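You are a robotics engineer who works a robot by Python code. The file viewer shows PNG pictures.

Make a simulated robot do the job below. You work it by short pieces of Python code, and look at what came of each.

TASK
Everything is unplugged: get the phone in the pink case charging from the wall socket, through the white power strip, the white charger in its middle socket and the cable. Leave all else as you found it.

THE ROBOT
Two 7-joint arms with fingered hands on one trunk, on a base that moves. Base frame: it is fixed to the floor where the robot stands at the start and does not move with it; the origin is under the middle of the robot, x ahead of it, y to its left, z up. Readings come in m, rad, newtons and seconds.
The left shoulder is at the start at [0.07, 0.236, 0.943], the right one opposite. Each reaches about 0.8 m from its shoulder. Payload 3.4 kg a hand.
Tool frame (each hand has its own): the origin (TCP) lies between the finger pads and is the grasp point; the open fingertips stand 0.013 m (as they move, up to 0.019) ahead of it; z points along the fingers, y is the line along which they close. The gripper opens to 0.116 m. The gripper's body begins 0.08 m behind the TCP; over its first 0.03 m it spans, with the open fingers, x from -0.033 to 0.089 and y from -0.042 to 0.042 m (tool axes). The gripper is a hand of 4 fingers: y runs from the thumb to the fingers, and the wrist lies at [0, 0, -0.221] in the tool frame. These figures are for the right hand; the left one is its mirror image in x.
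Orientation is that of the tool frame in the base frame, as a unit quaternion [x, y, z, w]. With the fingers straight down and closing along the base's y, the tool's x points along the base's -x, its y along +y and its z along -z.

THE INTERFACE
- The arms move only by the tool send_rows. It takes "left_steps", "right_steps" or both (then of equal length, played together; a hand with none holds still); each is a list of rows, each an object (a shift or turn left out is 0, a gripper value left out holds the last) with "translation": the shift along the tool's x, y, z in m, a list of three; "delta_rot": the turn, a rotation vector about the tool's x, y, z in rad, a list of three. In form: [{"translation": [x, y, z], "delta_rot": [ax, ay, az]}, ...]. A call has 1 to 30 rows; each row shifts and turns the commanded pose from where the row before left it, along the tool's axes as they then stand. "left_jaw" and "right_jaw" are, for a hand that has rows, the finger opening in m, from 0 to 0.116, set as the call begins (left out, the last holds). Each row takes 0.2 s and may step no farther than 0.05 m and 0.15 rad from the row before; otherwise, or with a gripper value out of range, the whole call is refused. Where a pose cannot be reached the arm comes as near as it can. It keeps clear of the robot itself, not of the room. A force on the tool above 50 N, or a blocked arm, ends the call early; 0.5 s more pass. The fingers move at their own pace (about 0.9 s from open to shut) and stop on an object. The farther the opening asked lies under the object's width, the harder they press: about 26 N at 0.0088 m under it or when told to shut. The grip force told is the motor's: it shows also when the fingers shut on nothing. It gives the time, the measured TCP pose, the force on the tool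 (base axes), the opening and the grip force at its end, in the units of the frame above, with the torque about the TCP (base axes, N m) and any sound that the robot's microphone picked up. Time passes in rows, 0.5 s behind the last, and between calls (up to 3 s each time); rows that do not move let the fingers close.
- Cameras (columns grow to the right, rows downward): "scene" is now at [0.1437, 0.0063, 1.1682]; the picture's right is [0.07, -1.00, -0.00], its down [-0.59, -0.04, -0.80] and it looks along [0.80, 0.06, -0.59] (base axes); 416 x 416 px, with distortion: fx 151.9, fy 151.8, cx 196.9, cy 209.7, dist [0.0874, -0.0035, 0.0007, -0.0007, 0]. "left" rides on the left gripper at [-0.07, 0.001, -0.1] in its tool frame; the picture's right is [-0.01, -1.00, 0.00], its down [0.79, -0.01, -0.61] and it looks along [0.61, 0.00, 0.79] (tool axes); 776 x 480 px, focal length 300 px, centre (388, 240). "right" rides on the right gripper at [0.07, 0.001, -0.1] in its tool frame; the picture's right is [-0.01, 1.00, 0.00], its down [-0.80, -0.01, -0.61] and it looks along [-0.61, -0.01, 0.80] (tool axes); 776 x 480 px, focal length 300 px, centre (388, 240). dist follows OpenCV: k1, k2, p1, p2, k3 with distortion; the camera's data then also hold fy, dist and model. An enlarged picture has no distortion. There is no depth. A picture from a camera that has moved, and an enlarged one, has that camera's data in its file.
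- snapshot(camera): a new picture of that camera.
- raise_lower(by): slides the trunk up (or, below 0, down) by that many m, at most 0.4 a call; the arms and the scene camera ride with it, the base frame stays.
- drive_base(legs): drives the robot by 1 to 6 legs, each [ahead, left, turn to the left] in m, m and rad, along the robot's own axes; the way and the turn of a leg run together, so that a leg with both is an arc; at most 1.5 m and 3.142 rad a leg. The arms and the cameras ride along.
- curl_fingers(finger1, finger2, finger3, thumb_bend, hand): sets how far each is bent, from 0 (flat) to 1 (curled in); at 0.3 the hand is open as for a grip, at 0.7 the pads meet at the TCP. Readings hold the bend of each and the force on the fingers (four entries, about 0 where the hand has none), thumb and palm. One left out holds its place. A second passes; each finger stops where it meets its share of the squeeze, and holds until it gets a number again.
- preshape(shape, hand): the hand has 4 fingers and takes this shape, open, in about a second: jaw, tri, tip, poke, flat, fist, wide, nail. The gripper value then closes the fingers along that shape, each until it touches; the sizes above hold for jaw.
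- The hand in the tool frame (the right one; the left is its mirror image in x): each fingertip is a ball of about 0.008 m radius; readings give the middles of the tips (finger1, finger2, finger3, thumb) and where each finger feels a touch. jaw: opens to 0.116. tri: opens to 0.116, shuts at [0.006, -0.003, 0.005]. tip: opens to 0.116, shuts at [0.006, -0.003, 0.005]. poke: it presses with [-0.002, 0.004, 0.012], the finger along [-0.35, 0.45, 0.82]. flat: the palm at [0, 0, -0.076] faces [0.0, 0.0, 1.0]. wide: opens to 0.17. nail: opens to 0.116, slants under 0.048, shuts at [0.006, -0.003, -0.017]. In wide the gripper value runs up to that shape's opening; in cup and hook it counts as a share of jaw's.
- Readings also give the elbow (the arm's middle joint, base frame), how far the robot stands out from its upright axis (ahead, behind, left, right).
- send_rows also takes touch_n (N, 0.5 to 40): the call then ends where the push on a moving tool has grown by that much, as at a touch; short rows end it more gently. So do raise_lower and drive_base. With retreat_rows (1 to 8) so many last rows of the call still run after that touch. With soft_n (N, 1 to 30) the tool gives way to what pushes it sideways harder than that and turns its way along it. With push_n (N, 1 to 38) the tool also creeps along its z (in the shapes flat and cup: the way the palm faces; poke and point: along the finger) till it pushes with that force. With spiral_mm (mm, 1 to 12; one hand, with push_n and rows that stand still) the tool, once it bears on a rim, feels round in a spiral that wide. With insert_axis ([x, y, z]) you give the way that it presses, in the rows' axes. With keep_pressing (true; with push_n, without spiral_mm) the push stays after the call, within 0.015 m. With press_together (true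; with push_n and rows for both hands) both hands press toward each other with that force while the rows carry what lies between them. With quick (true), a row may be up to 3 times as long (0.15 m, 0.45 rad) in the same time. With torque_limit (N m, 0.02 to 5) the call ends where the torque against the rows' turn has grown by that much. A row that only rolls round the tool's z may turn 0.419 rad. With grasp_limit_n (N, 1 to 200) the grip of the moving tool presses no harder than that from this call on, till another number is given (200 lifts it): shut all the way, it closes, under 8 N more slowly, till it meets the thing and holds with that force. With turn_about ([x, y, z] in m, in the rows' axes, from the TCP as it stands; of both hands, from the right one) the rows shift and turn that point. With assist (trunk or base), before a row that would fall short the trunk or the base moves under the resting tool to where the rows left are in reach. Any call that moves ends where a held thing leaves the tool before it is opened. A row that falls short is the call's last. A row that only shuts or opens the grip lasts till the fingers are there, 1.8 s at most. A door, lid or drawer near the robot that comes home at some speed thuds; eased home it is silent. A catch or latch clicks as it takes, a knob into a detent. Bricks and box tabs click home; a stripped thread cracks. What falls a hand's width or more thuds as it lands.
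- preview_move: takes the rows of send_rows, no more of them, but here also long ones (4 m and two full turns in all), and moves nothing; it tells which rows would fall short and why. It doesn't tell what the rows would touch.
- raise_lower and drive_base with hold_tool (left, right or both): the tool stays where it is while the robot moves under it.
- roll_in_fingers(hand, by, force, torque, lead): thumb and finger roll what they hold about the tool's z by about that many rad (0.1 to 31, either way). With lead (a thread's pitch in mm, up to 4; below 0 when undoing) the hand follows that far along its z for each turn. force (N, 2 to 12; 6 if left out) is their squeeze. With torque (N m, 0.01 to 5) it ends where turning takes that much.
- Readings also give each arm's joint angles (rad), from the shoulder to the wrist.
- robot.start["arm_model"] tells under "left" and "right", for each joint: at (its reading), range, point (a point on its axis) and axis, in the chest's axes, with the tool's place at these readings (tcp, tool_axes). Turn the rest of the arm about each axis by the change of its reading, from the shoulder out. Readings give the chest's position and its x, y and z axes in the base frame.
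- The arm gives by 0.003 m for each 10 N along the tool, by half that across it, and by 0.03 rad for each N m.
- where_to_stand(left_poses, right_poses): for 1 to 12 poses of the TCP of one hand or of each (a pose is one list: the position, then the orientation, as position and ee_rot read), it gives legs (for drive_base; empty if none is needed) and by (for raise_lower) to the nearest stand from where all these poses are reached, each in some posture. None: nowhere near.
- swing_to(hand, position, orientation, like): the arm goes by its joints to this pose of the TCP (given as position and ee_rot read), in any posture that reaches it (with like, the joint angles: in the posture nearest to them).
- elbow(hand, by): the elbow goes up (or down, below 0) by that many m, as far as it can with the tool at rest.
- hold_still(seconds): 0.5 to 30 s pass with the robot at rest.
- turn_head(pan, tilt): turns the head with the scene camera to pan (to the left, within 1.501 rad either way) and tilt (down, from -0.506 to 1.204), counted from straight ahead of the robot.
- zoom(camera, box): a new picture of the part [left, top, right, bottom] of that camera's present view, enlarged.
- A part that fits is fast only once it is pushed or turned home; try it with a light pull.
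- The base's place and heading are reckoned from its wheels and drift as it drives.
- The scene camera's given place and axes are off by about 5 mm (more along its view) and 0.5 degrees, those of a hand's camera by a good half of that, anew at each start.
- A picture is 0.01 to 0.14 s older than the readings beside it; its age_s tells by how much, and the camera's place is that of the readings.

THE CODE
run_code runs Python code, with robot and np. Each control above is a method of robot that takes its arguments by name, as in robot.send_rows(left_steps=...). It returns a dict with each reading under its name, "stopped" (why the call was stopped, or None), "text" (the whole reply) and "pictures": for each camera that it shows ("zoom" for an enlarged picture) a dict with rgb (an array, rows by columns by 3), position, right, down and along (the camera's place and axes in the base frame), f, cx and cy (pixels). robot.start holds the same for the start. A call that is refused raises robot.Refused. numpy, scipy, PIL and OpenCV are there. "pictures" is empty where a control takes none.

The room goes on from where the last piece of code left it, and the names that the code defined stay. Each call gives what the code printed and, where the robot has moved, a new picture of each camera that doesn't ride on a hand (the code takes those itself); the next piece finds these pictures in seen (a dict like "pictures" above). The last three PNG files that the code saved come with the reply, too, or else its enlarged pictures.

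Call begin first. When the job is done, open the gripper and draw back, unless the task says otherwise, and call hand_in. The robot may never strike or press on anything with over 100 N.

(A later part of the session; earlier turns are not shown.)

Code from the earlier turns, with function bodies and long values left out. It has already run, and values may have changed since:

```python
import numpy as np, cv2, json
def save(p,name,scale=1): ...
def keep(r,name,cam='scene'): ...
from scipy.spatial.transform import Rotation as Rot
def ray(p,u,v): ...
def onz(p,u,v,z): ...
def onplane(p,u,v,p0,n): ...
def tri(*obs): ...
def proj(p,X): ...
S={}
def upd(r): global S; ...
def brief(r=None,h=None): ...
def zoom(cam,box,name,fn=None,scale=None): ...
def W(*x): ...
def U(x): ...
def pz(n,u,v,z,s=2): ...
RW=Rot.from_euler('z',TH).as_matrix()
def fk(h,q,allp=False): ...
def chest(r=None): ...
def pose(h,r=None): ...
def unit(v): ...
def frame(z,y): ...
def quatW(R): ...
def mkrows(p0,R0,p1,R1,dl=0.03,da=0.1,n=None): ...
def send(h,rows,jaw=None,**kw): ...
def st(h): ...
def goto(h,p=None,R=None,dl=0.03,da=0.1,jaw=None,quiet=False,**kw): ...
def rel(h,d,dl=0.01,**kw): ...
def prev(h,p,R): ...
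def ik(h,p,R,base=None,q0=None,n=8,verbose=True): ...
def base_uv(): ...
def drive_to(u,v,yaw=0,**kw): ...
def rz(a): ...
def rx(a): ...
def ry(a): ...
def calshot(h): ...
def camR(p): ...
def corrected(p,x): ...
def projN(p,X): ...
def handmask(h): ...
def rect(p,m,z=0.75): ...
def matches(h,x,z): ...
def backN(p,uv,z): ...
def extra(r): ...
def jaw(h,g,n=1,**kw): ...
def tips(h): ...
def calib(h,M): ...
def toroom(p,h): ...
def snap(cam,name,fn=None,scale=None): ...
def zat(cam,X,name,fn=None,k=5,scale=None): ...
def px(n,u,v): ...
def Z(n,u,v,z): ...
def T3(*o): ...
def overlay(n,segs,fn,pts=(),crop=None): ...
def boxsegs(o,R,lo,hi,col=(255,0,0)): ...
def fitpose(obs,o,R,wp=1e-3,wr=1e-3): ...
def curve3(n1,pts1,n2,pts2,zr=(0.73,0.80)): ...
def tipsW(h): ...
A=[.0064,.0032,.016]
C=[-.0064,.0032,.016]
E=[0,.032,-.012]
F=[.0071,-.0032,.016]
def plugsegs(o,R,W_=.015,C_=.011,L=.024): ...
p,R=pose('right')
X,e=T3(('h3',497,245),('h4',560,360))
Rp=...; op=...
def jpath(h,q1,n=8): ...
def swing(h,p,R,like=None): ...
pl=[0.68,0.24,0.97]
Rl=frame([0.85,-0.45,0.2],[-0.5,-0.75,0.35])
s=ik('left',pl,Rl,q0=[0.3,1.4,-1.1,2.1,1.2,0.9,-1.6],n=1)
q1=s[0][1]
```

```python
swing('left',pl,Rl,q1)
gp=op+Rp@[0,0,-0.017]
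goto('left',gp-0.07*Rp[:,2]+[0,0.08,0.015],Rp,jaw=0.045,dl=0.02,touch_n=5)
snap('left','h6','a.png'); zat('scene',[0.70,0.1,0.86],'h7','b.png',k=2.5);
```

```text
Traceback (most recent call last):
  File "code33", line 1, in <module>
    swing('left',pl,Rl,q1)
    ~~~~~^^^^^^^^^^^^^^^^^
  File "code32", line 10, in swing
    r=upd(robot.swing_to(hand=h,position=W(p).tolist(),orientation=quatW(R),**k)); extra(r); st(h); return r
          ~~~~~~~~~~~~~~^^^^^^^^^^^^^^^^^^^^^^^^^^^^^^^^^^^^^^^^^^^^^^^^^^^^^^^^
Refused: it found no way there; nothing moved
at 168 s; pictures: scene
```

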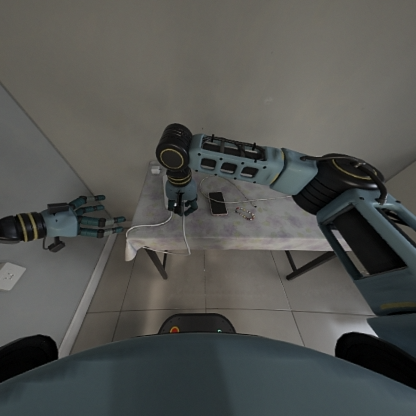

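```python
pl=[0.72,0.26,0.93]; Rl=frame([0.85,-0.45,0.15],[-0.5,-0.75,0.35])
s=ik('left',pl,Rl,q0=[0.3,1.4,-1.1,2.1,1.2,0.9,-1.6],n=1); q1=s[0][1]; jpath('left',q1,4)
try: swing('left',pl,Rl,q1)
except robot.Refused as e:
    print(e); prev('left',pl,Rl)
```

```text
margin 0.42 [ 0.14  1.57 -0.99  2.09  1.35  0.88 -1.42] elbow [0.34 0.49 1.1 ]
tcp [0.66 0.24 0.96] cam [0.57 0.33 0.94] wrist [0.52 0.37 1.07] elbow [0.25 0.48 1.15]
tcp [0.71 0.27 0.94] cam [0.6  0.34 0.91] wrist [0.54 0.37 1.04] elbow [0.28 0.49 1.16]
tcp [0.74 0.28 0.93] cam [0.63 0.33 0.88] wrist [0.55 0.37 1.  ] elbow [0.31 0.49 1.15]
tcp [0.74 0.27 0.93] cam [0.64 0.3  0.86] wrist [0.54 0.37 0.95] elbow [0.33 0.49 1.13]
tcp [0.72 0.26 0.93] cam [0.63 0.27 0.84] wrist [0.53 0.36 0.9 ] elbow [0.34 0.49 1.1 ]
it found no way there; nothing moved
left hand would fall short: row 2, 3 (row 2: joint 3, 7 at its end (1 is at the shoulder); short by 0.008 m and 0.105 rad; another posture of the arm reaches the last pose; with assist the robot looks for a place from which the rows are in reach)
left fingertips at the last pose, as now bent (base frame): [[0.722, 0.068, 0.936], [0.727, 0.082, 0.971], [0.8, 0.161, 0.928], [0.795, 0.147, 0.893]]
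at 168 s; pictures: scene
```

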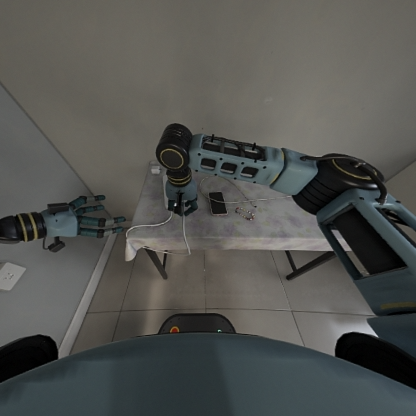

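```python
def jrows(h,q1,n=20,q0=None):
    q0=np.array(S[h+'_joint angles']) if q0 is None else q0; rows=[]; p0,R0=fk(h,q0)
    for t in np.linspace(0,1,n+1)[1:]:
        p,R=fk(h,q0+(q1-q0)*t); rows.append({'translation':(R0.T@(p-p0)).tolist(),'delta_rot':Rot.from_matrix(R0.T@R).as_rotvec().tolist()}); p0,R0=p,R
    return rows
print(robot.preview_move(left_steps=jrows('left',q1))['text'])
for qq in ([0.6,1.0,-1.1,2.0,2.2,-0.42,-2.43],[0.5,1.2,-1.2,2.1,1.5,-0.3,-1.5],[0.5,1.2,-1.2,2.1,0.5,-0.4,-0.5]):
    print(qq); jpath('left',np.array(qq),1); print(robot.preview_move(left_steps=jrows('left',np.array(qq)))['text'][:300])
```

```text
every row is in reach
left fingertips at the last pose, as now bent (base frame): [[0.724, 0.067, 0.933], [0.728, 0.081, 0.968], [0.801, 0.16, 0.925], [0.796, 0.147, 0.89]]
[0.6, 1.0, -1.1, 2.0, 2.2, -0.42, -2.43]
tcp [0.66 0.24 0.96] cam [0.57 0.33 0.94] wrist [0.52 0.37 1.07] elbow [0.25 0.48 1.15]
tcp [0.68 0.   0.87] cam [0.62 0.11 0.83] wrist [0.63 0.21 0.93] elbow [0.43 0.43 0.99]
every row is in reach
left fingertips at the last pose, as now bent (base frame): [[0.609, -0.139, 0.881], [0.626, -0.147, 0.914], [0.73, -0.129, 0.865], [0.713, -0.12, 0.832]]
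[0.5, 1.2, -1.2, 2.1, 1.5, -0.3, -1.5]
tcp [0.66 0.24 0.96] cam [0.57 0.33 0.94] wrist [0.52 0.37 1.07] elbow [0.25 0.48 1.15]
tcp [0.65 0.08 0.78] cam [0.55 0.16 0.78] wrist [0.57 0.25 0.9 ] elbow [0.39 0.46 1.02]
every row is in reach
left fingertips at the last pose, as now bent (base frame): [[0.603, -0.076, 0.793], [0.632, -0.085, 0.816], [0.705, -0.023, 0.751], [0.676, -0.013, 0.728]]
[0.5, 1.2, -1.2, 2.1, 0.5, -0.4, -0.5]
tcp [0.66 0.24 0.96] cam [0.57 0.33 0.94] wrist [0.52 0.37 1.07] elbow [0.25 0.48 1.15]
tcp [0.7  0.13 0.76] cam [0.58 0.19 0.77] wrist [0.57 0.25 0.9 ] elbow [0.39 0.46 1.02]
every row is in reach
left fingertips at the last pose, as now bent (base frame): [[0.671, -0.048, 0.762], [0.7, -0.053, 0.787], [0.756, 0.038, 0.741], [0.727, 0.043, 0.717]]
at 168 s; pictures: scene
```

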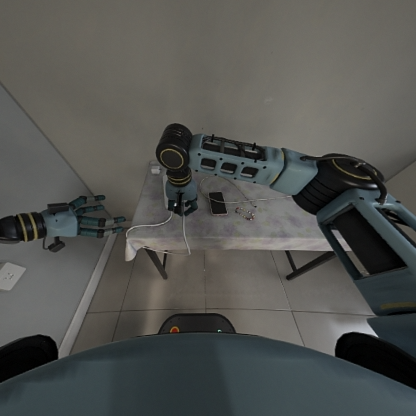

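```python
send('left',jrows('left',q1)); st('left'); print(U(S['left_elbow']))
gp=op+Rp@[0,0,-0.017]
prev('left',gp-0.07*Rp[:,2]+[0,0.08,0.015],Rp)
```

```text
left p [0.7225 0.259  0.9285] z [ 0.871 -0.465  0.155] y [-0.488 -0.79   0.372] F [-0.5 -0.8 -0.2] T [-0.01 -0.02 -0.03] gap 0.0999 gf 0.0 ff [0.0, 0.1, 0.1, 0.0, 0.1, 0.0] j [0.833, 1.555, -1.686, 2.077, 1.346, 0.895, -1.412]
[0.3464 0.488  1.1016]
every row is in reach
left fingertips at the last pose, as now bent (base frame): [[0.687, -0.027, 0.902], [0.692, 0.006, 0.92], [0.782, 0.03, 0.85], [0.776, -0.003, 0.832]]
at 173 s; pictures: scene
```

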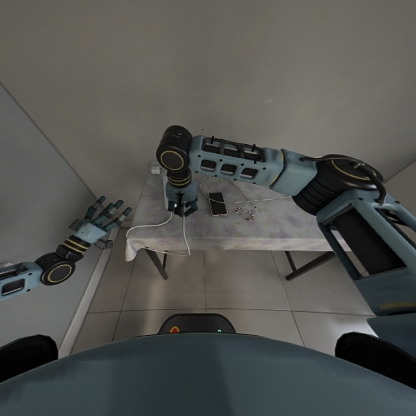

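```python
rel('right',[0,0.01,0.04],dl=0.006)
op=op+[0,0.01,0.04]; gp=op+Rp@[0,0,-0.017]
goto('left',gp-0.06*Rp[:,2]+[0,0.09,0.02],Rp,jaw=0.05,dl=0.02,touch_n=5)
goto('left',gp-0.05*Rp[:,2]+[0,0.03,0.005],Rp,dl=0.01,touch_n=3)
upd(robot.hold_still(seconds=0.5))
snap('left','h6','a.png'); zat('scene',[0.70,0.1,0.86],'h7','b.png',k=2.5); zat('right',op,'h8','c.png',k=2);
```

```text
right p [0.6905 0.0292 0.9852] z [ 0.093 -0.006 -0.996] y [ 0.015  1.    -0.004] F [ 0.1  0.  -1.7] T [0.01 0.01 0.02] gap 0.0003 gf 18.3 ff [0.0, 0.0, 0.1, 0.1, 0.0, 0.1] j [1.6, 0.113, -1.367, 1.538, 1.497, -1.766, -0.145]
left p [0.7239 0.159  0.9242] z [ 0.691 -0.314  0.651] y [-0.722 -0.342  0.602] F [-0.2 -1.   0.5] T [-0.02 -0.    0.  ] gap 0.0491 gf 0.0 ff [0.0, 0.1, 0.0, 0.0, 0.0, 0.1] j [0.703, 0.93, -1.686, 1.698, 1.293, 1.497, -1.154]
   err [-0.0001 -0.0006 -0.0003] [-0.002  0.001  0.003]
left p [0.7317 0.0972 0.917 ] z [ 0.692 -0.312  0.651] y [-0.721 -0.344  0.601] F [ 0.   0.4 -0.5] T [ 0.01 -0.03  0.01] gap 0.0491 gf 0.1 ff [0.0, 0.1, 0.0, 0.0, 0.1, 0.1] j [0.703, 0.749, -1.679, 1.628, 1.323, 1.464, -1.262]
   err [0.0009 0.0009 0.001 ] [-0.001  0.001  0.005]
at 183 s; pictures: scene, a.png, b.png, c.png
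```

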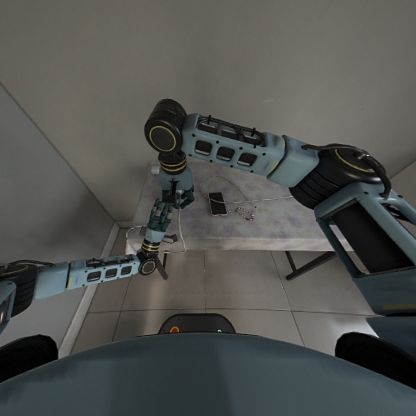

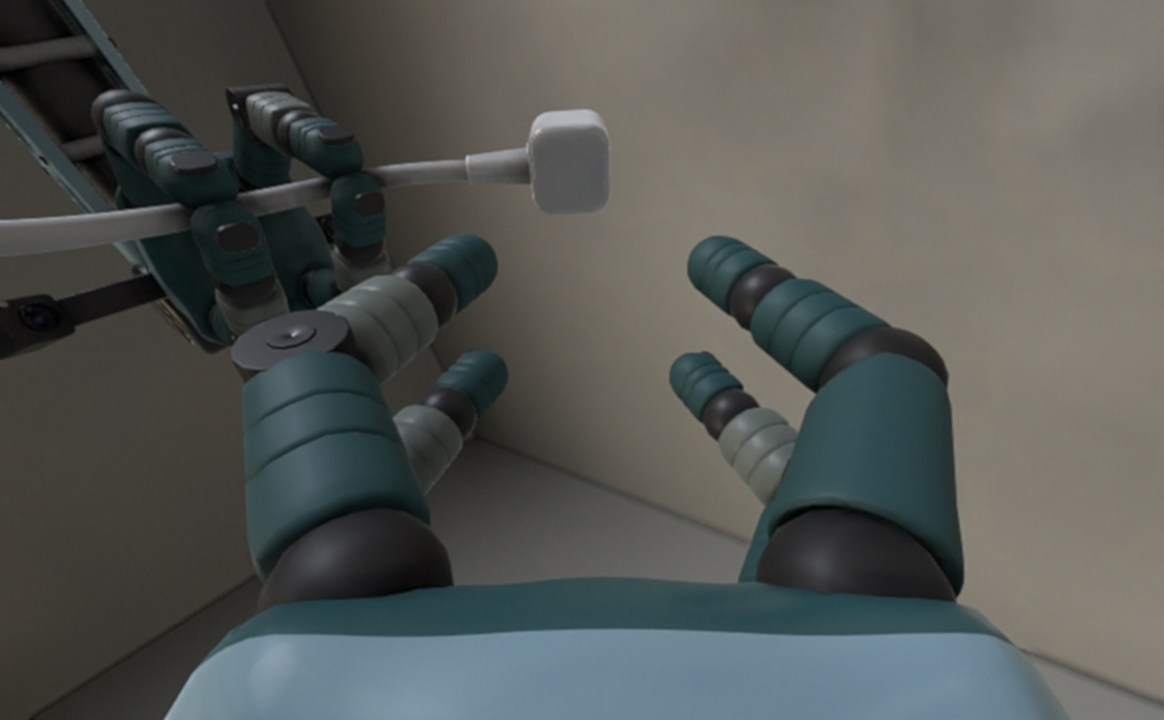

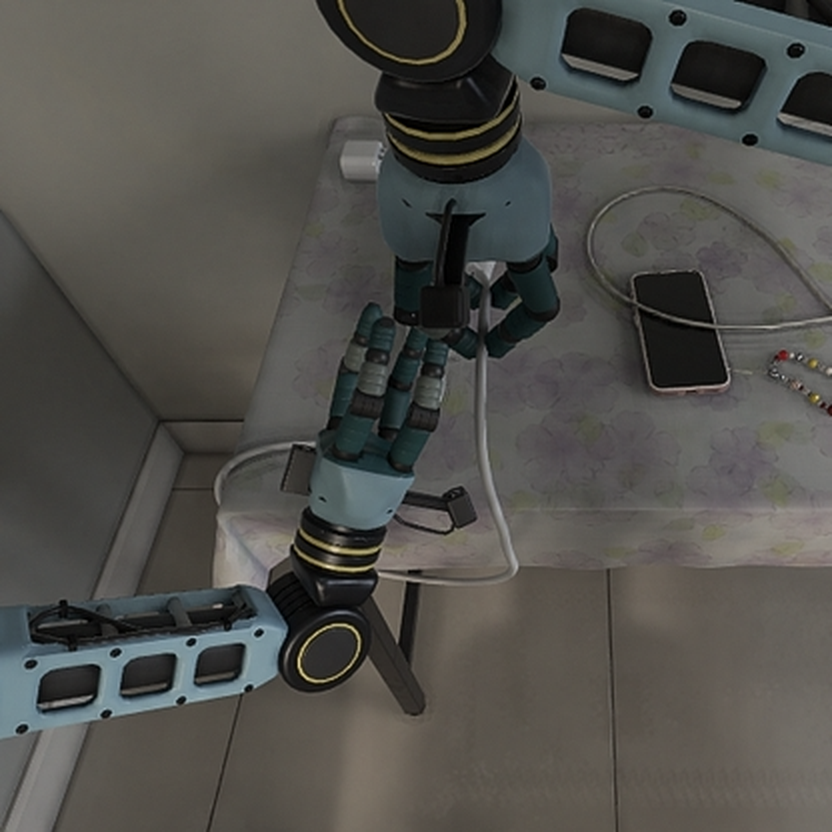

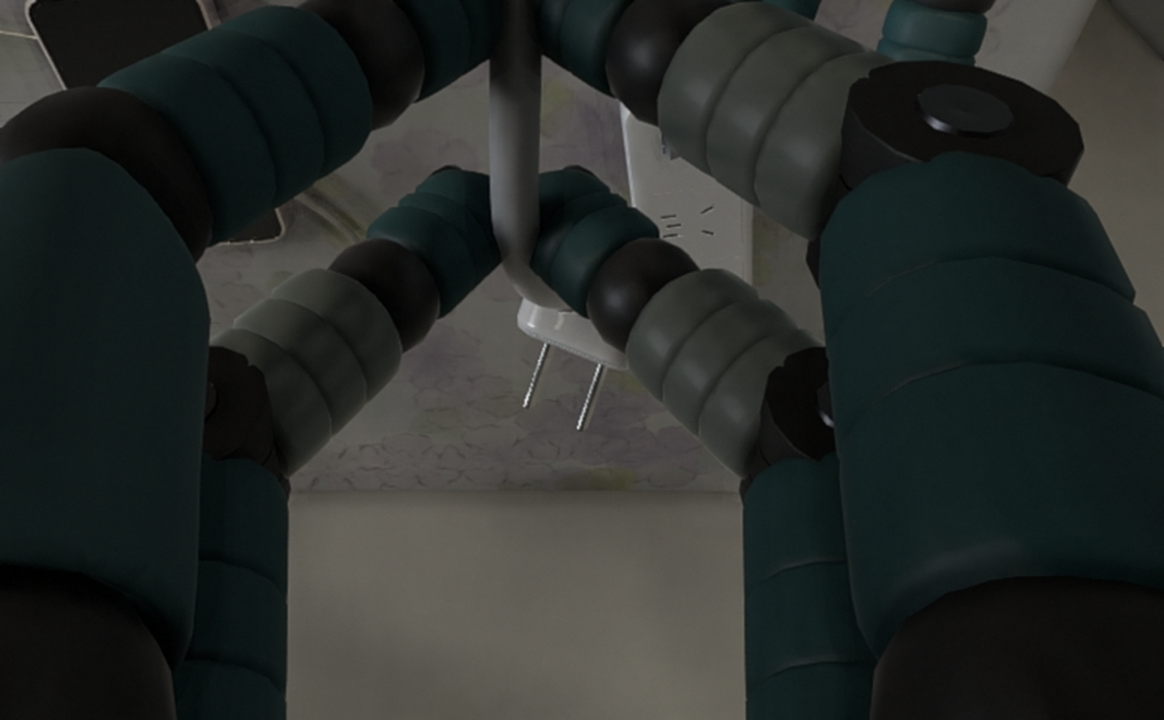

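```python
op,Rp=fitpose([('h6',467,170,E),('h6',570,166,[0,0,-.024]),('h8',580,430,A),('h8',526,407,C),('h8',600,366,[.0064,.0032,0]),('h8',545,346,[-.0064,.0032,0])],op,Rp,wp=0.1,wr=0.3)
print(op,Rp); gp=op+Rp@[0,0,-0.017]
goto('left',gp-0.03*Rp[:,2],Rp,dl=0.006,touch_n=3); upd(robot.hold_still(seconds=0.5))
zat('left',op+Rp@[0,0.008,-0.01],'h1',None,k=4); zat('right',op,'h2',None,k=5)
overlay('h1',plugsegs(op,Rp),'a.png');overlay('h2',plugsegs(op,Rp),'b.png');
```

```text
res px [ 3.8 -1.8 -3.1 -1.5 -1.7  4.3 -3.4  3.7  4.  -3.1  3.  -5.5]
[0.7751 0.044  0.9537] [[ 0.0925 -0.7406  0.6656]
 [ 0.9128 -0.204  -0.3539]
 [ 0.3978  0.6402  0.6571]]
left p [0.7424 0.0589 0.9225] z [ 0.663 -0.357  0.659] y [-0.743 -0.207  0.636] F [ 0.4  0.3 -0.3] T [-0.02  0.01  0.  ] gap 0.0491 gf 0.1 ff [0.0, 0.0, 0.0, 0.0, 0.0, 0.0] j [0.733, 0.658, -1.67, 1.567, 1.307, 1.414, -1.136]
   err [-0.0014 -0.0017 -0.0003] [ 0.005 -0.005  0.001]
at 185 s; pictures: scene, a.png, b.png
```

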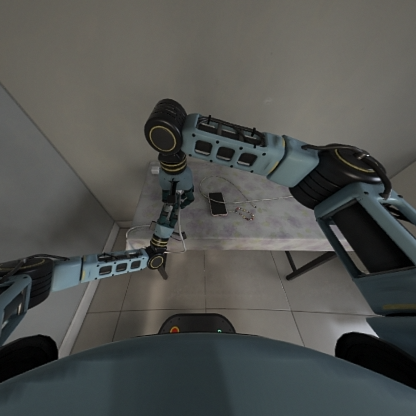

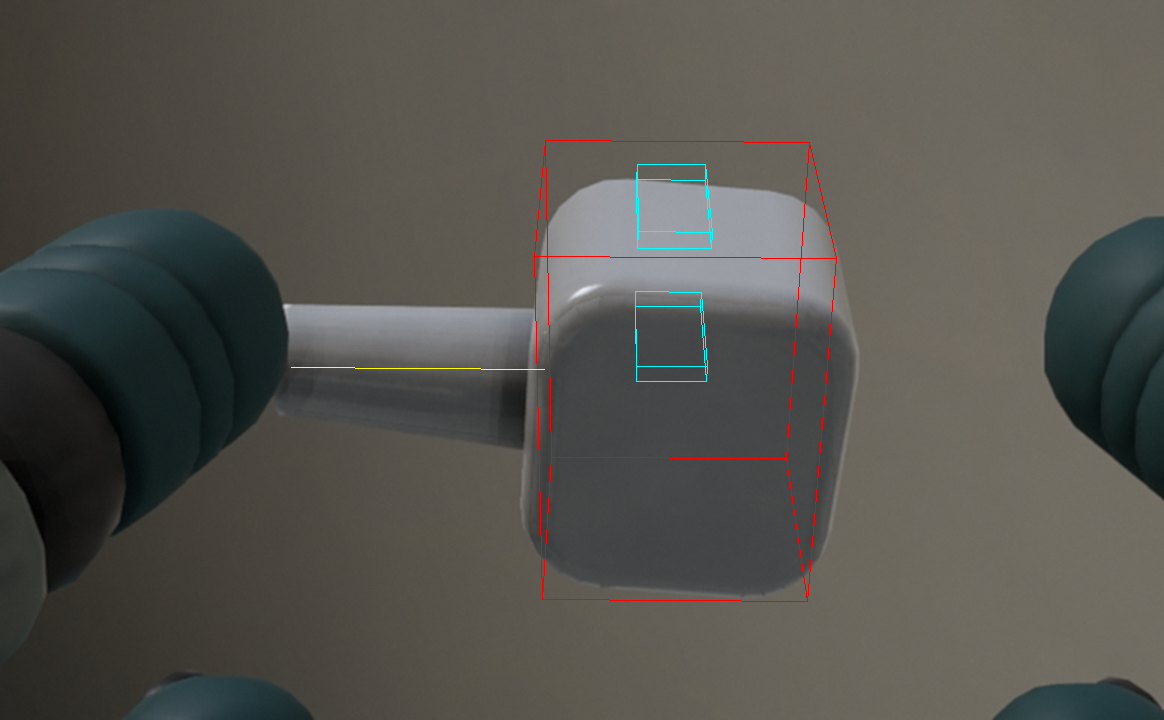

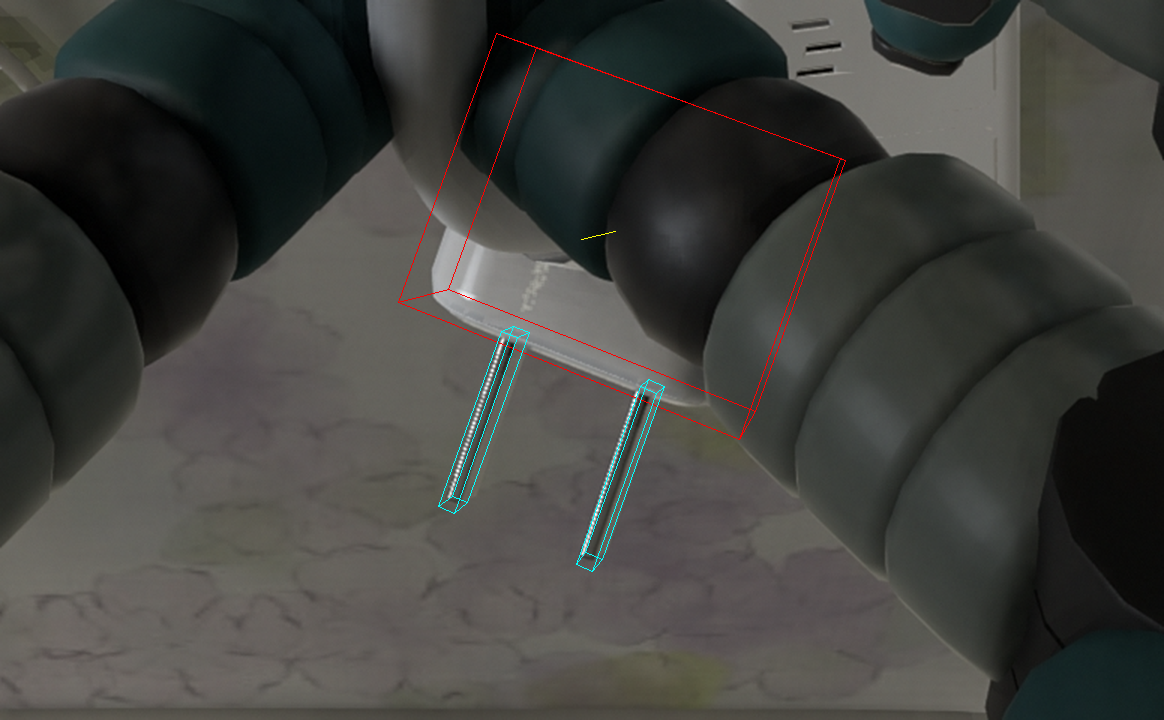

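```python
op2=op+Rp@[0.0008,-0.0005,0]; Rp2=Rp@rz(3)
im1=overlay('h1',plugsegs(op2,Rp2,.014,.012,.024),None,crop=(250,100,950,650))
op,Rp=op2,Rp2; gp=op+Rp@[0,0,-0.0165]
goto('left',gp,Rp,dl=0.004,touch_n=3,jaw=0.04); upd(robot.hold_still(seconds=0.5))
zat('left',op+Rp@[0,0.0,-0.01],'h1',None,k=3); zat('right',op,'h2',None,k=3)
tp=[[*t,0.008] for t in tipsW('left')]
overlay('h1',plugsegs(op,Rp,.014,.012),'a.png',pts=tp);overlay('h2',plugsegs(op,Rp,.014,.012),'b.png',pts=tp); im1.save('c.png')
```

```text
left p [0.7639 0.051  0.9428] z [ 0.666 -0.352  0.658] y [-0.744 -0.251  0.619] F [ 0.   0.5 -0.4] T [-0.03 -0.04  0.  ] gap 0.0389 gf 0.0 ff [0.1, 0.0, 0.0, 0.0, 0.1, 0.0] j [0.768, 0.641, -1.628, 1.571, 1.34, 1.349, -1.187]
   err [-0.0006  0.0004 -0.0001] [-0.002 -0.     0.001]
at 188 s; pictures: scene, a.png, b.png, c.png
```

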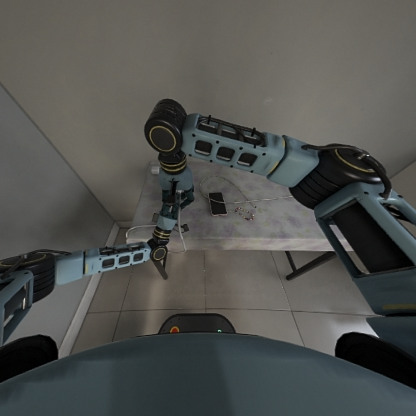

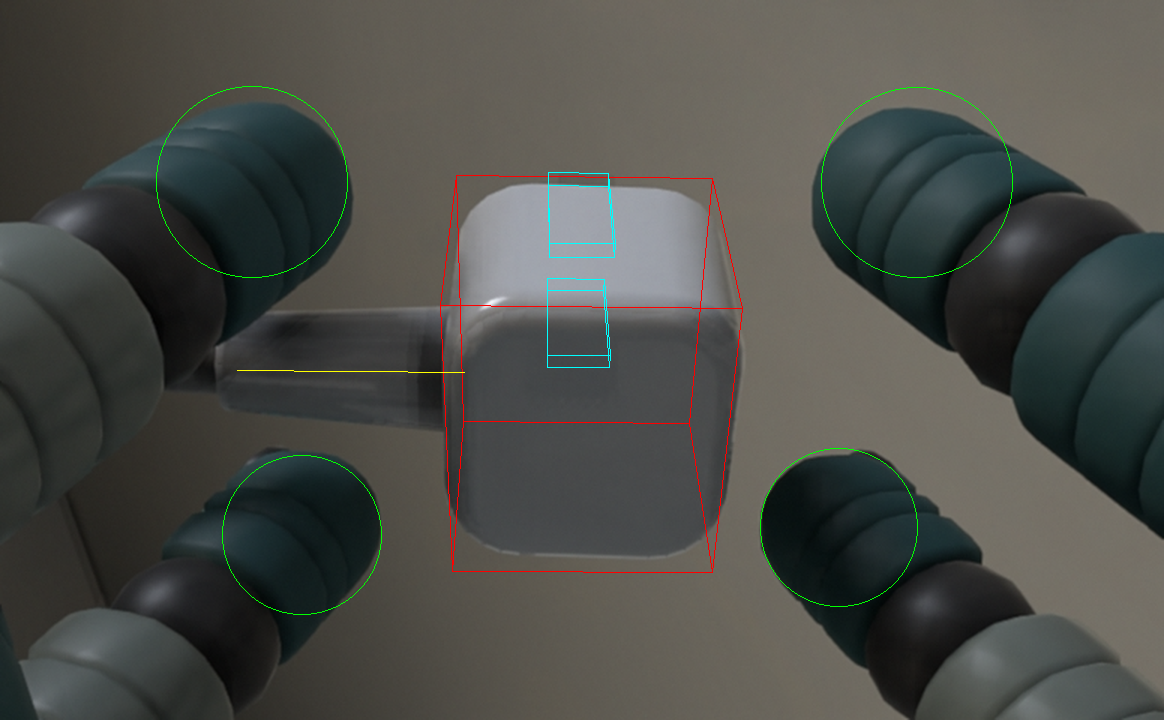

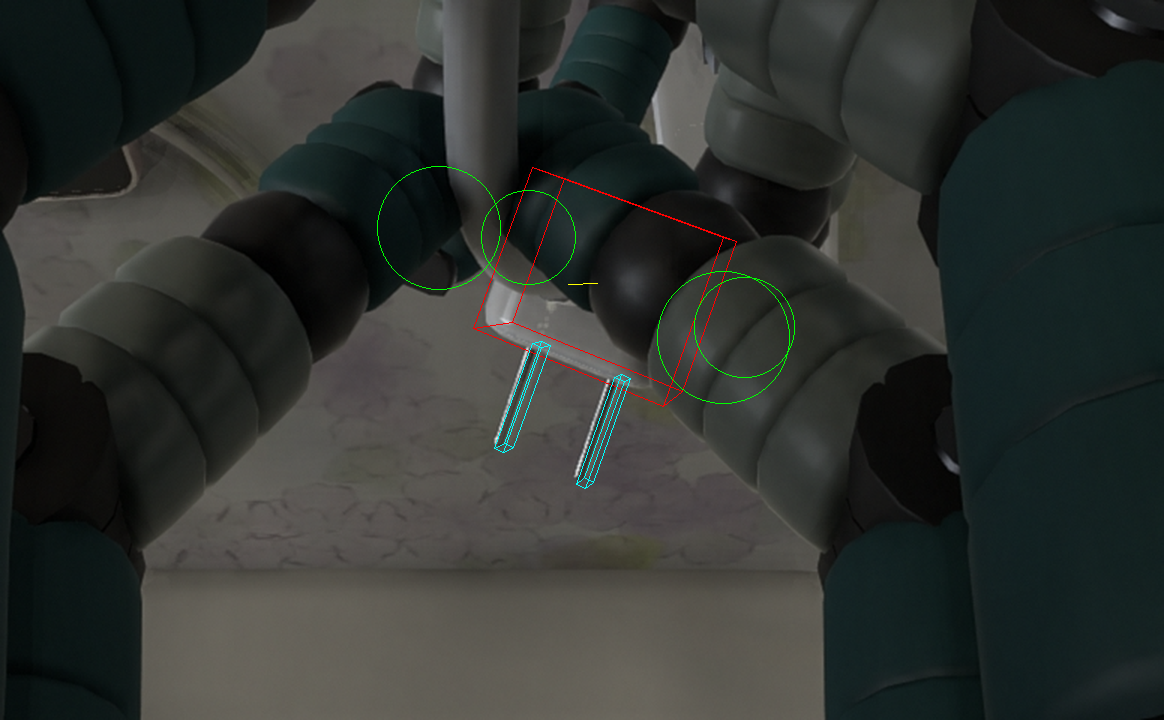

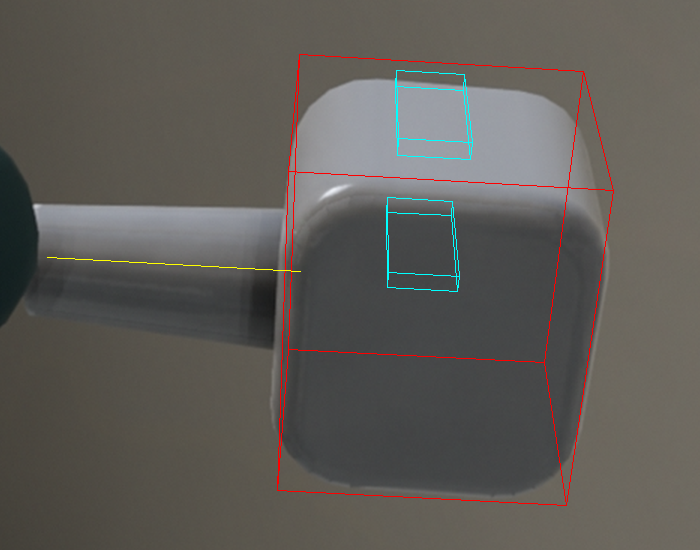

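```python
jaw('left',0.0,8,grasp_limit_n=5); st('left'); tips('left')
zat('left',op+Rp@[0,0.0,-0.01],'h1',None,k=3); zat('right',op,'h2',None,k=3)
tp=[[*t,0.008] for t in tipsW('left')]
overlay('h1',plugsegs(op,Rp,.014,.012),'a.png',pts=tp);overlay('h2',plugsegs(op,Rp,.014,.012),'b.png',pts=tp);
```

```text
left p [0.7639 0.0508 0.9428] z [ 0.667 -0.352  0.657] y [-0.743 -0.249  0.621] F [-0.   0.2 -0.2] T [-0.04  0.02 -0.01] gap 0.0078 gf 3.4 ff [3.9, 3.3, 3.6, 0.0, 3.3, 0.0] j [0.766, 0.641, -1.628, 1.573, 1.342, 1.349, -1.185]
left jaw gap 0.0078 bend [0.67, 0.71, 0.71, 0.66] [[-0.0195, 0.0128, 0.0044], [0.0193, 0.0073, 0.0036], [0.0189, -0.0073, 0.0046], [-0.0188, -0.0128, 0.005]]
at 191 s; pictures: scene, a.png, b.png
```

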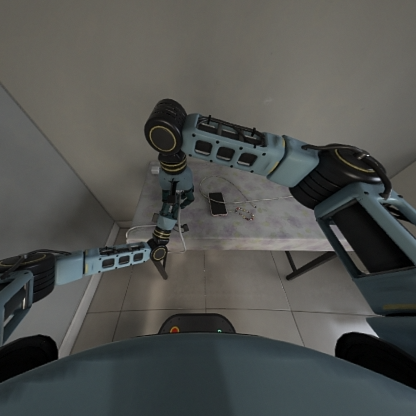

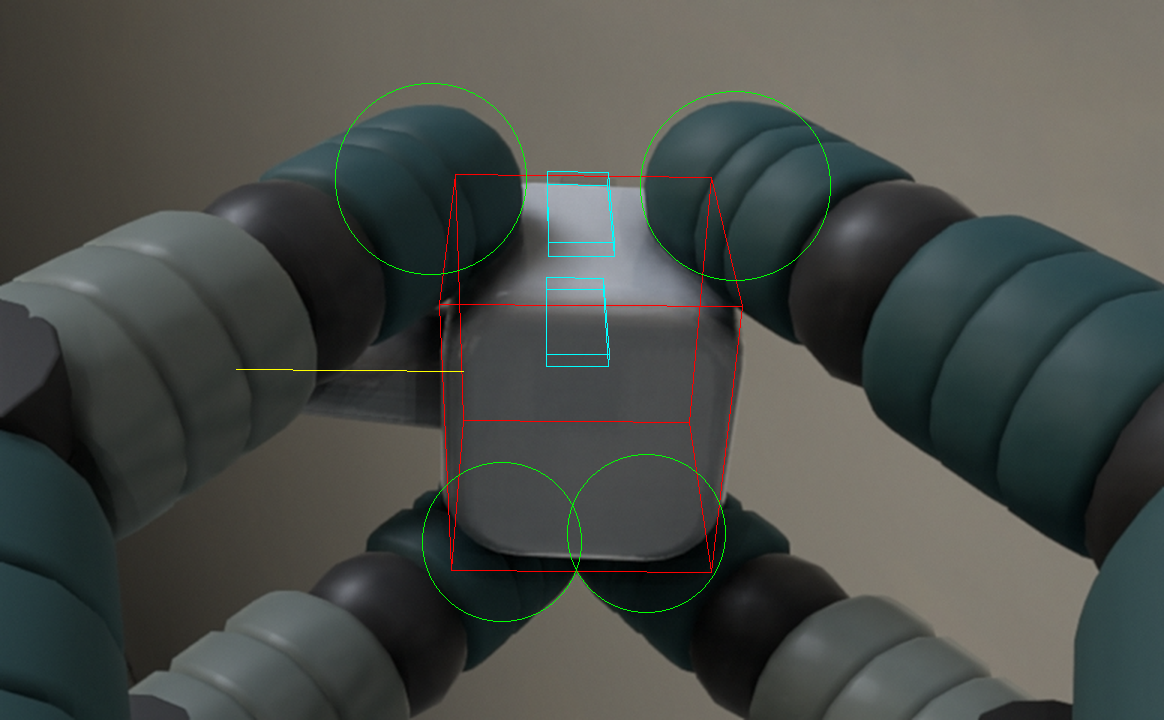

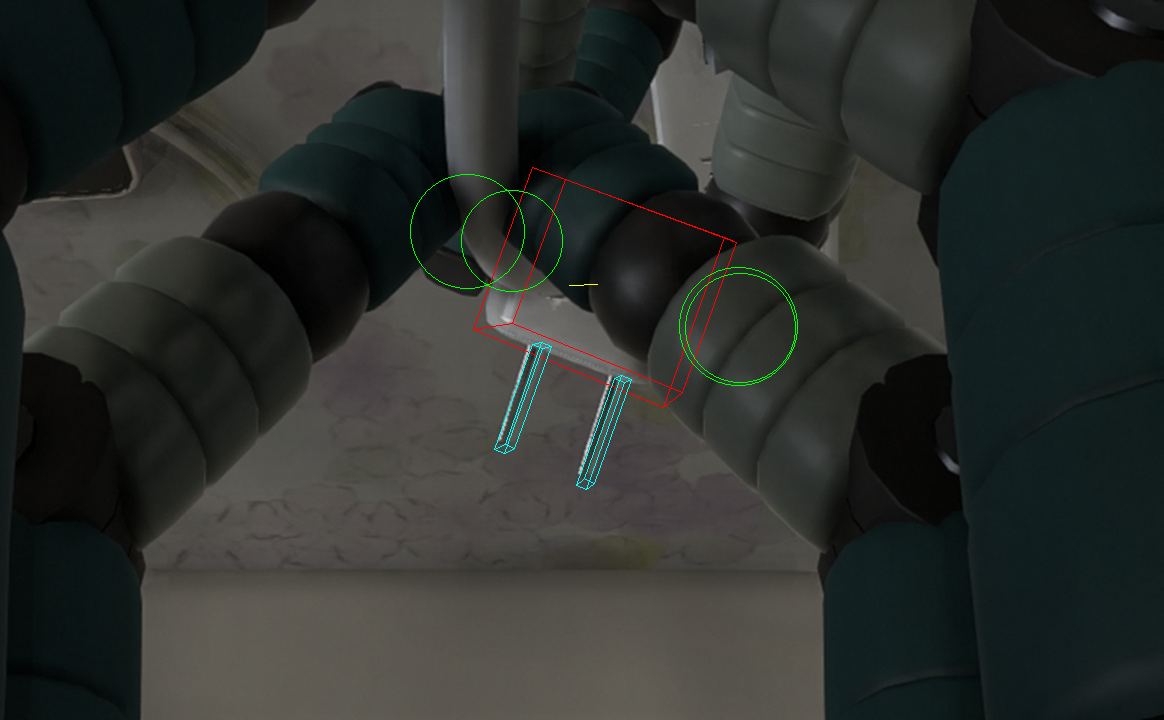

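```python
for g in (10,16):
    jaw('left',0.0,5,grasp_limit_n=g); st('left'); tips('left')
zat('left',op+Rp@[0,0.0,-0.01],'h1',None,k=3); zat('right',op,'h2',None,k=3)
tp=[[*t,0.008] for t in tipsW('left')]
overlay('h1',plugsegs(op,Rp,.014,.012),'a.png',pts=tp);overlay('h2',plugsegs(op,Rp,.014,.012),'b.png',pts=tp);
print([l for l in S['text'].split('\n') if 'touch' in l])
```

```text
left p [0.7639 0.0508 0.9428] z [ 0.667 -0.352  0.657] y [-0.743 -0.249  0.621] F [-0.4  1.5 -1.1] T [-0.01 -0.01 -0.02] gap 0.008 gf 7.3 ff [5.8, 6.4, 0.0, 0.0, 6.4, 0.0] j [0.766, 0.641, -1.628, 1.571, 1.342, 1.349, -1.185]
left jaw gap 0.008 bend [0.67, 0.71, 0.71, 0.66] [[-0.02, 0.012, 0.0037], [0.0191, 0.0059, 0.0027], [0.0189, -0.0073, 0.0046], [-0.0185, -0.013, 0.0038]]
left p [0.7636 0.0508 0.9429] z [ 0.666 -0.351  0.658] y [-0.744 -0.249  0.621] F [-1.8  0.6  0.7] T [-0.02 -0.   -0.04] gap 0.0047 gf 15.8 ff [13.7, 0.1, 0.0, 0.1, 10.1, 0.1] j [0.766, 0.641, -1.628, 1.573, 1.342, 1.349, -1.185]
left jaw gap 0.0047 bend [0.71, 0.72, 0.71, 0.69] [[-0.0182, 0.0069, 0.0028], [0.0187, 0.0044, 0.0032], [0.0186, -0.0065, 0.0042], [-0.0193, -0.0052, 0.0021]]
['left_touch: [[-0.015, 0.0051, 0.006], -, -, [-0.0159, -0.0036, 0.0011]]']
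at 193 s; pictures: scene, a.png, b.png
```

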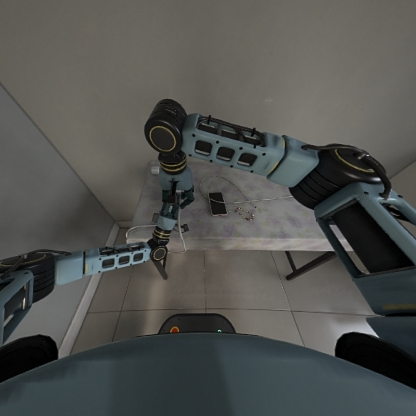

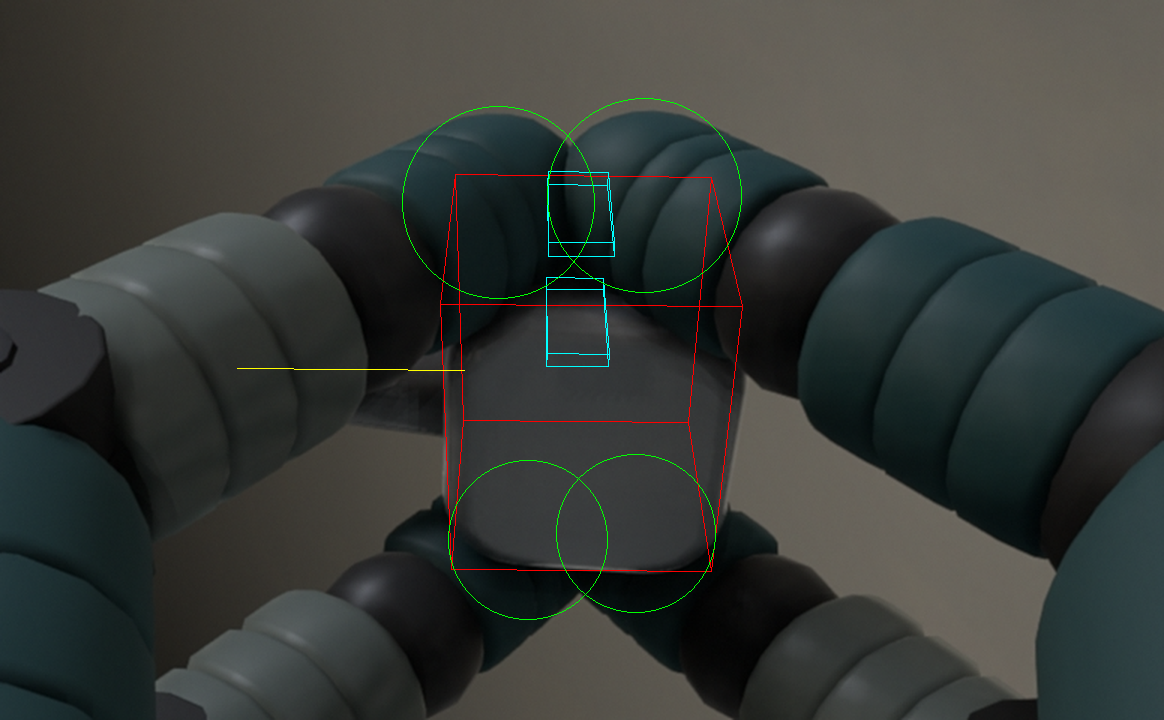

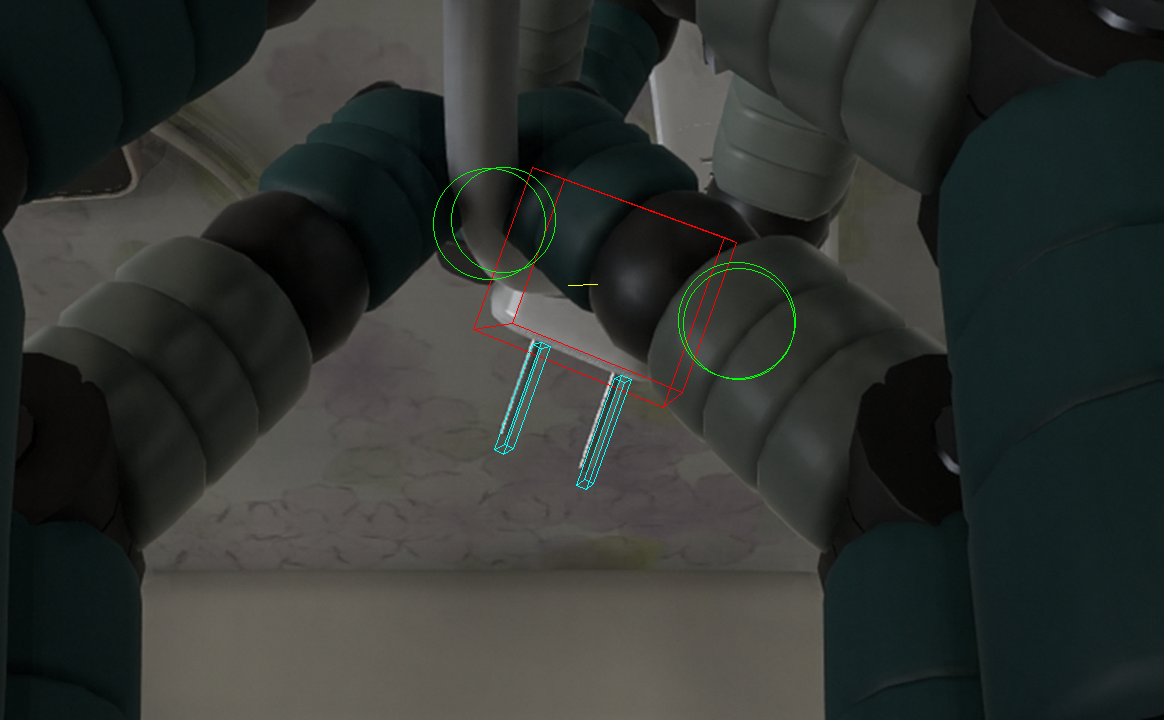

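```python
jaw('left',0.045,5,grasp_limit_n=200)
rel('left',-0.045*Rp[:,2],dl=0.006)
Rl=Rp@rz(90); gp=op+Rp@[0,0.0115,-0.017]
ik('left',gp,Rl,n=1); prev('left',gp-0.045*Rp[:,2],Rl)
zat('left',op+Rp@[0,0.008,-0.01],'h1',None,k=4); zat('right',op,'h2',None,k=5)
overlay('h1',plugsegs(op,Rp,.013,.012),'a.png');overlay('h2',plugsegs(op,Rp,.013,.012),'b.png');
```

```text
left p [0.7366 0.0678 0.9133] z [ 0.667 -0.352  0.657] y [-0.743 -0.249  0.621] F [ 0.4 -0.2 -0.5] T [ 0.01 -0.01  0.01] gap 0.0461 gf 0.0 ff [0.0, 0.0, 0.1, 0.0, 0.0, 0.0] j [0.716, 0.674, -1.682, 1.566, 1.297, 1.44, -1.173]
  margin 0.55 [-0.07  0.15 -0.41  1.62  0.02  0.8  -2.07] elbow [0.33 0.24 0.86]
every row is in reach
left fingertips at the last pose, as now bent (base frame): [[0.734, -0.103, 0.898], [0.705, -0.107, 0.922], [0.718, -0.053, 0.948], [0.748, -0.049, 0.924]]
at 197 s; pictures: scene, a.png, b.png
```

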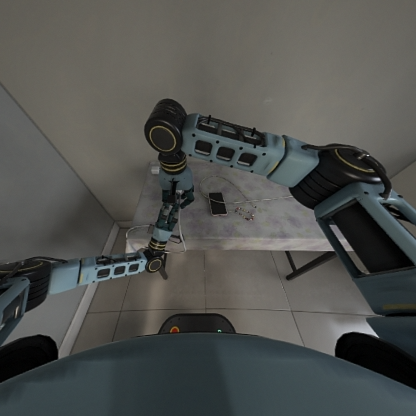

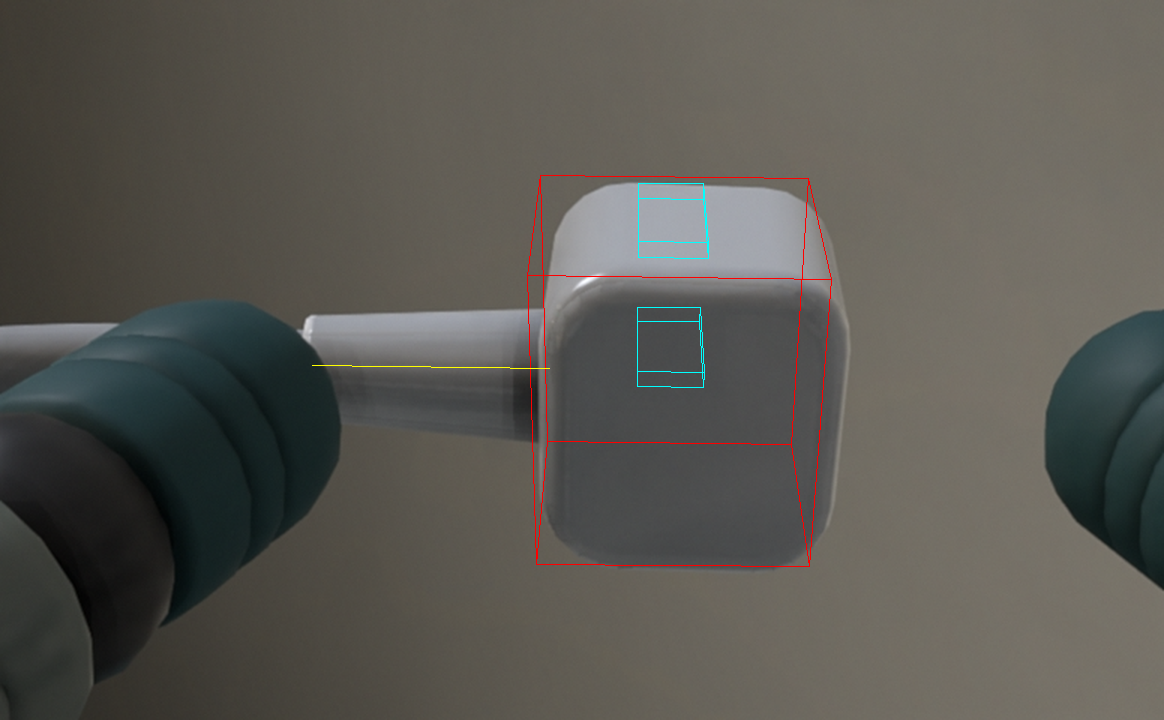

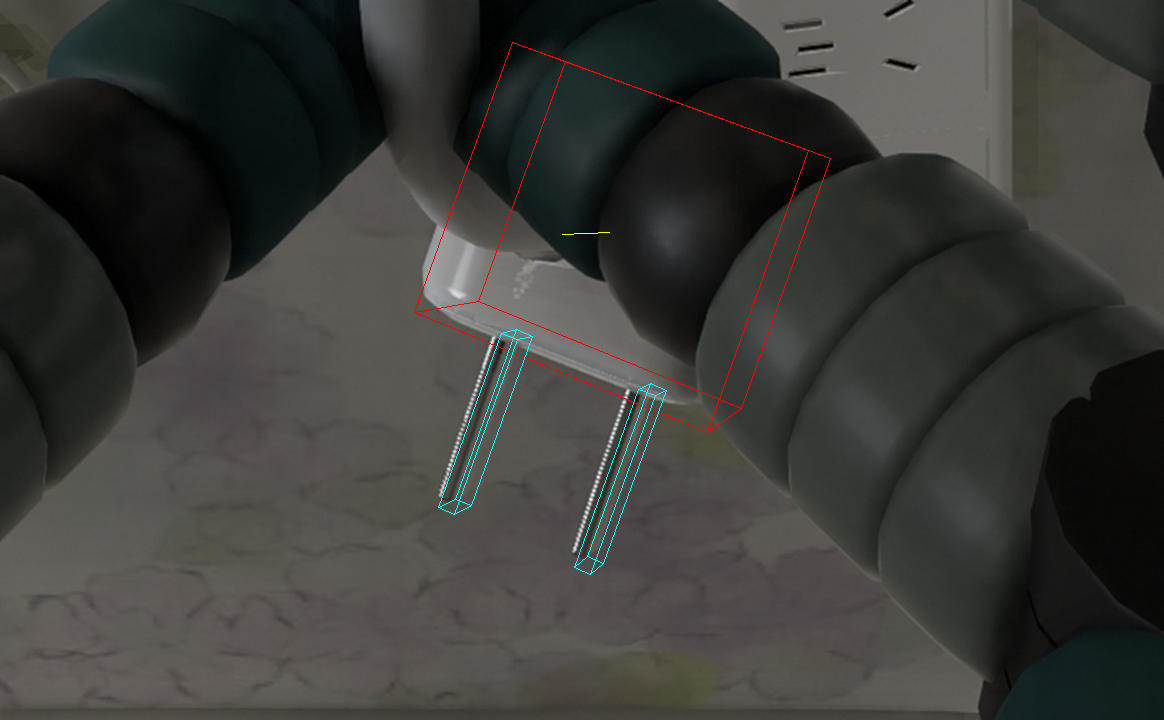

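```python
goto('left',gp-0.05*Rp[:,2],Rl,dl=0.01,da=0.1,touch_n=3,jaw=0.045); upd(robot.hold_still(seconds=0.5))
zat('left',op+Rp@[0,0.008,-0.01],'h3',None,k=3.5)
overlay('h3',plugsegs(op,Rp,.013,.012),'a.png'); snap('left','h4','b.png');
```

```text
left p [0.7215 0.0658 0.9164] z [ 0.665 -0.354  0.657] y [-0.054 -0.901 -0.431] F [0.5 0.3 0.6] T [0.01 0.02 0.01] gap 0.0461 gf 0.0 ff [0.0, 0.0, 0.0, 0.1, 0.0, 0.1] j [0.62, 0.696, -1.583, 1.618, 1.225, 1.391, -2.77]
   err [-0.0009  0.0002 -0.0004] [ 0. -0. -0.]
at 202 s; pictures: scene, a.png, b.png
```

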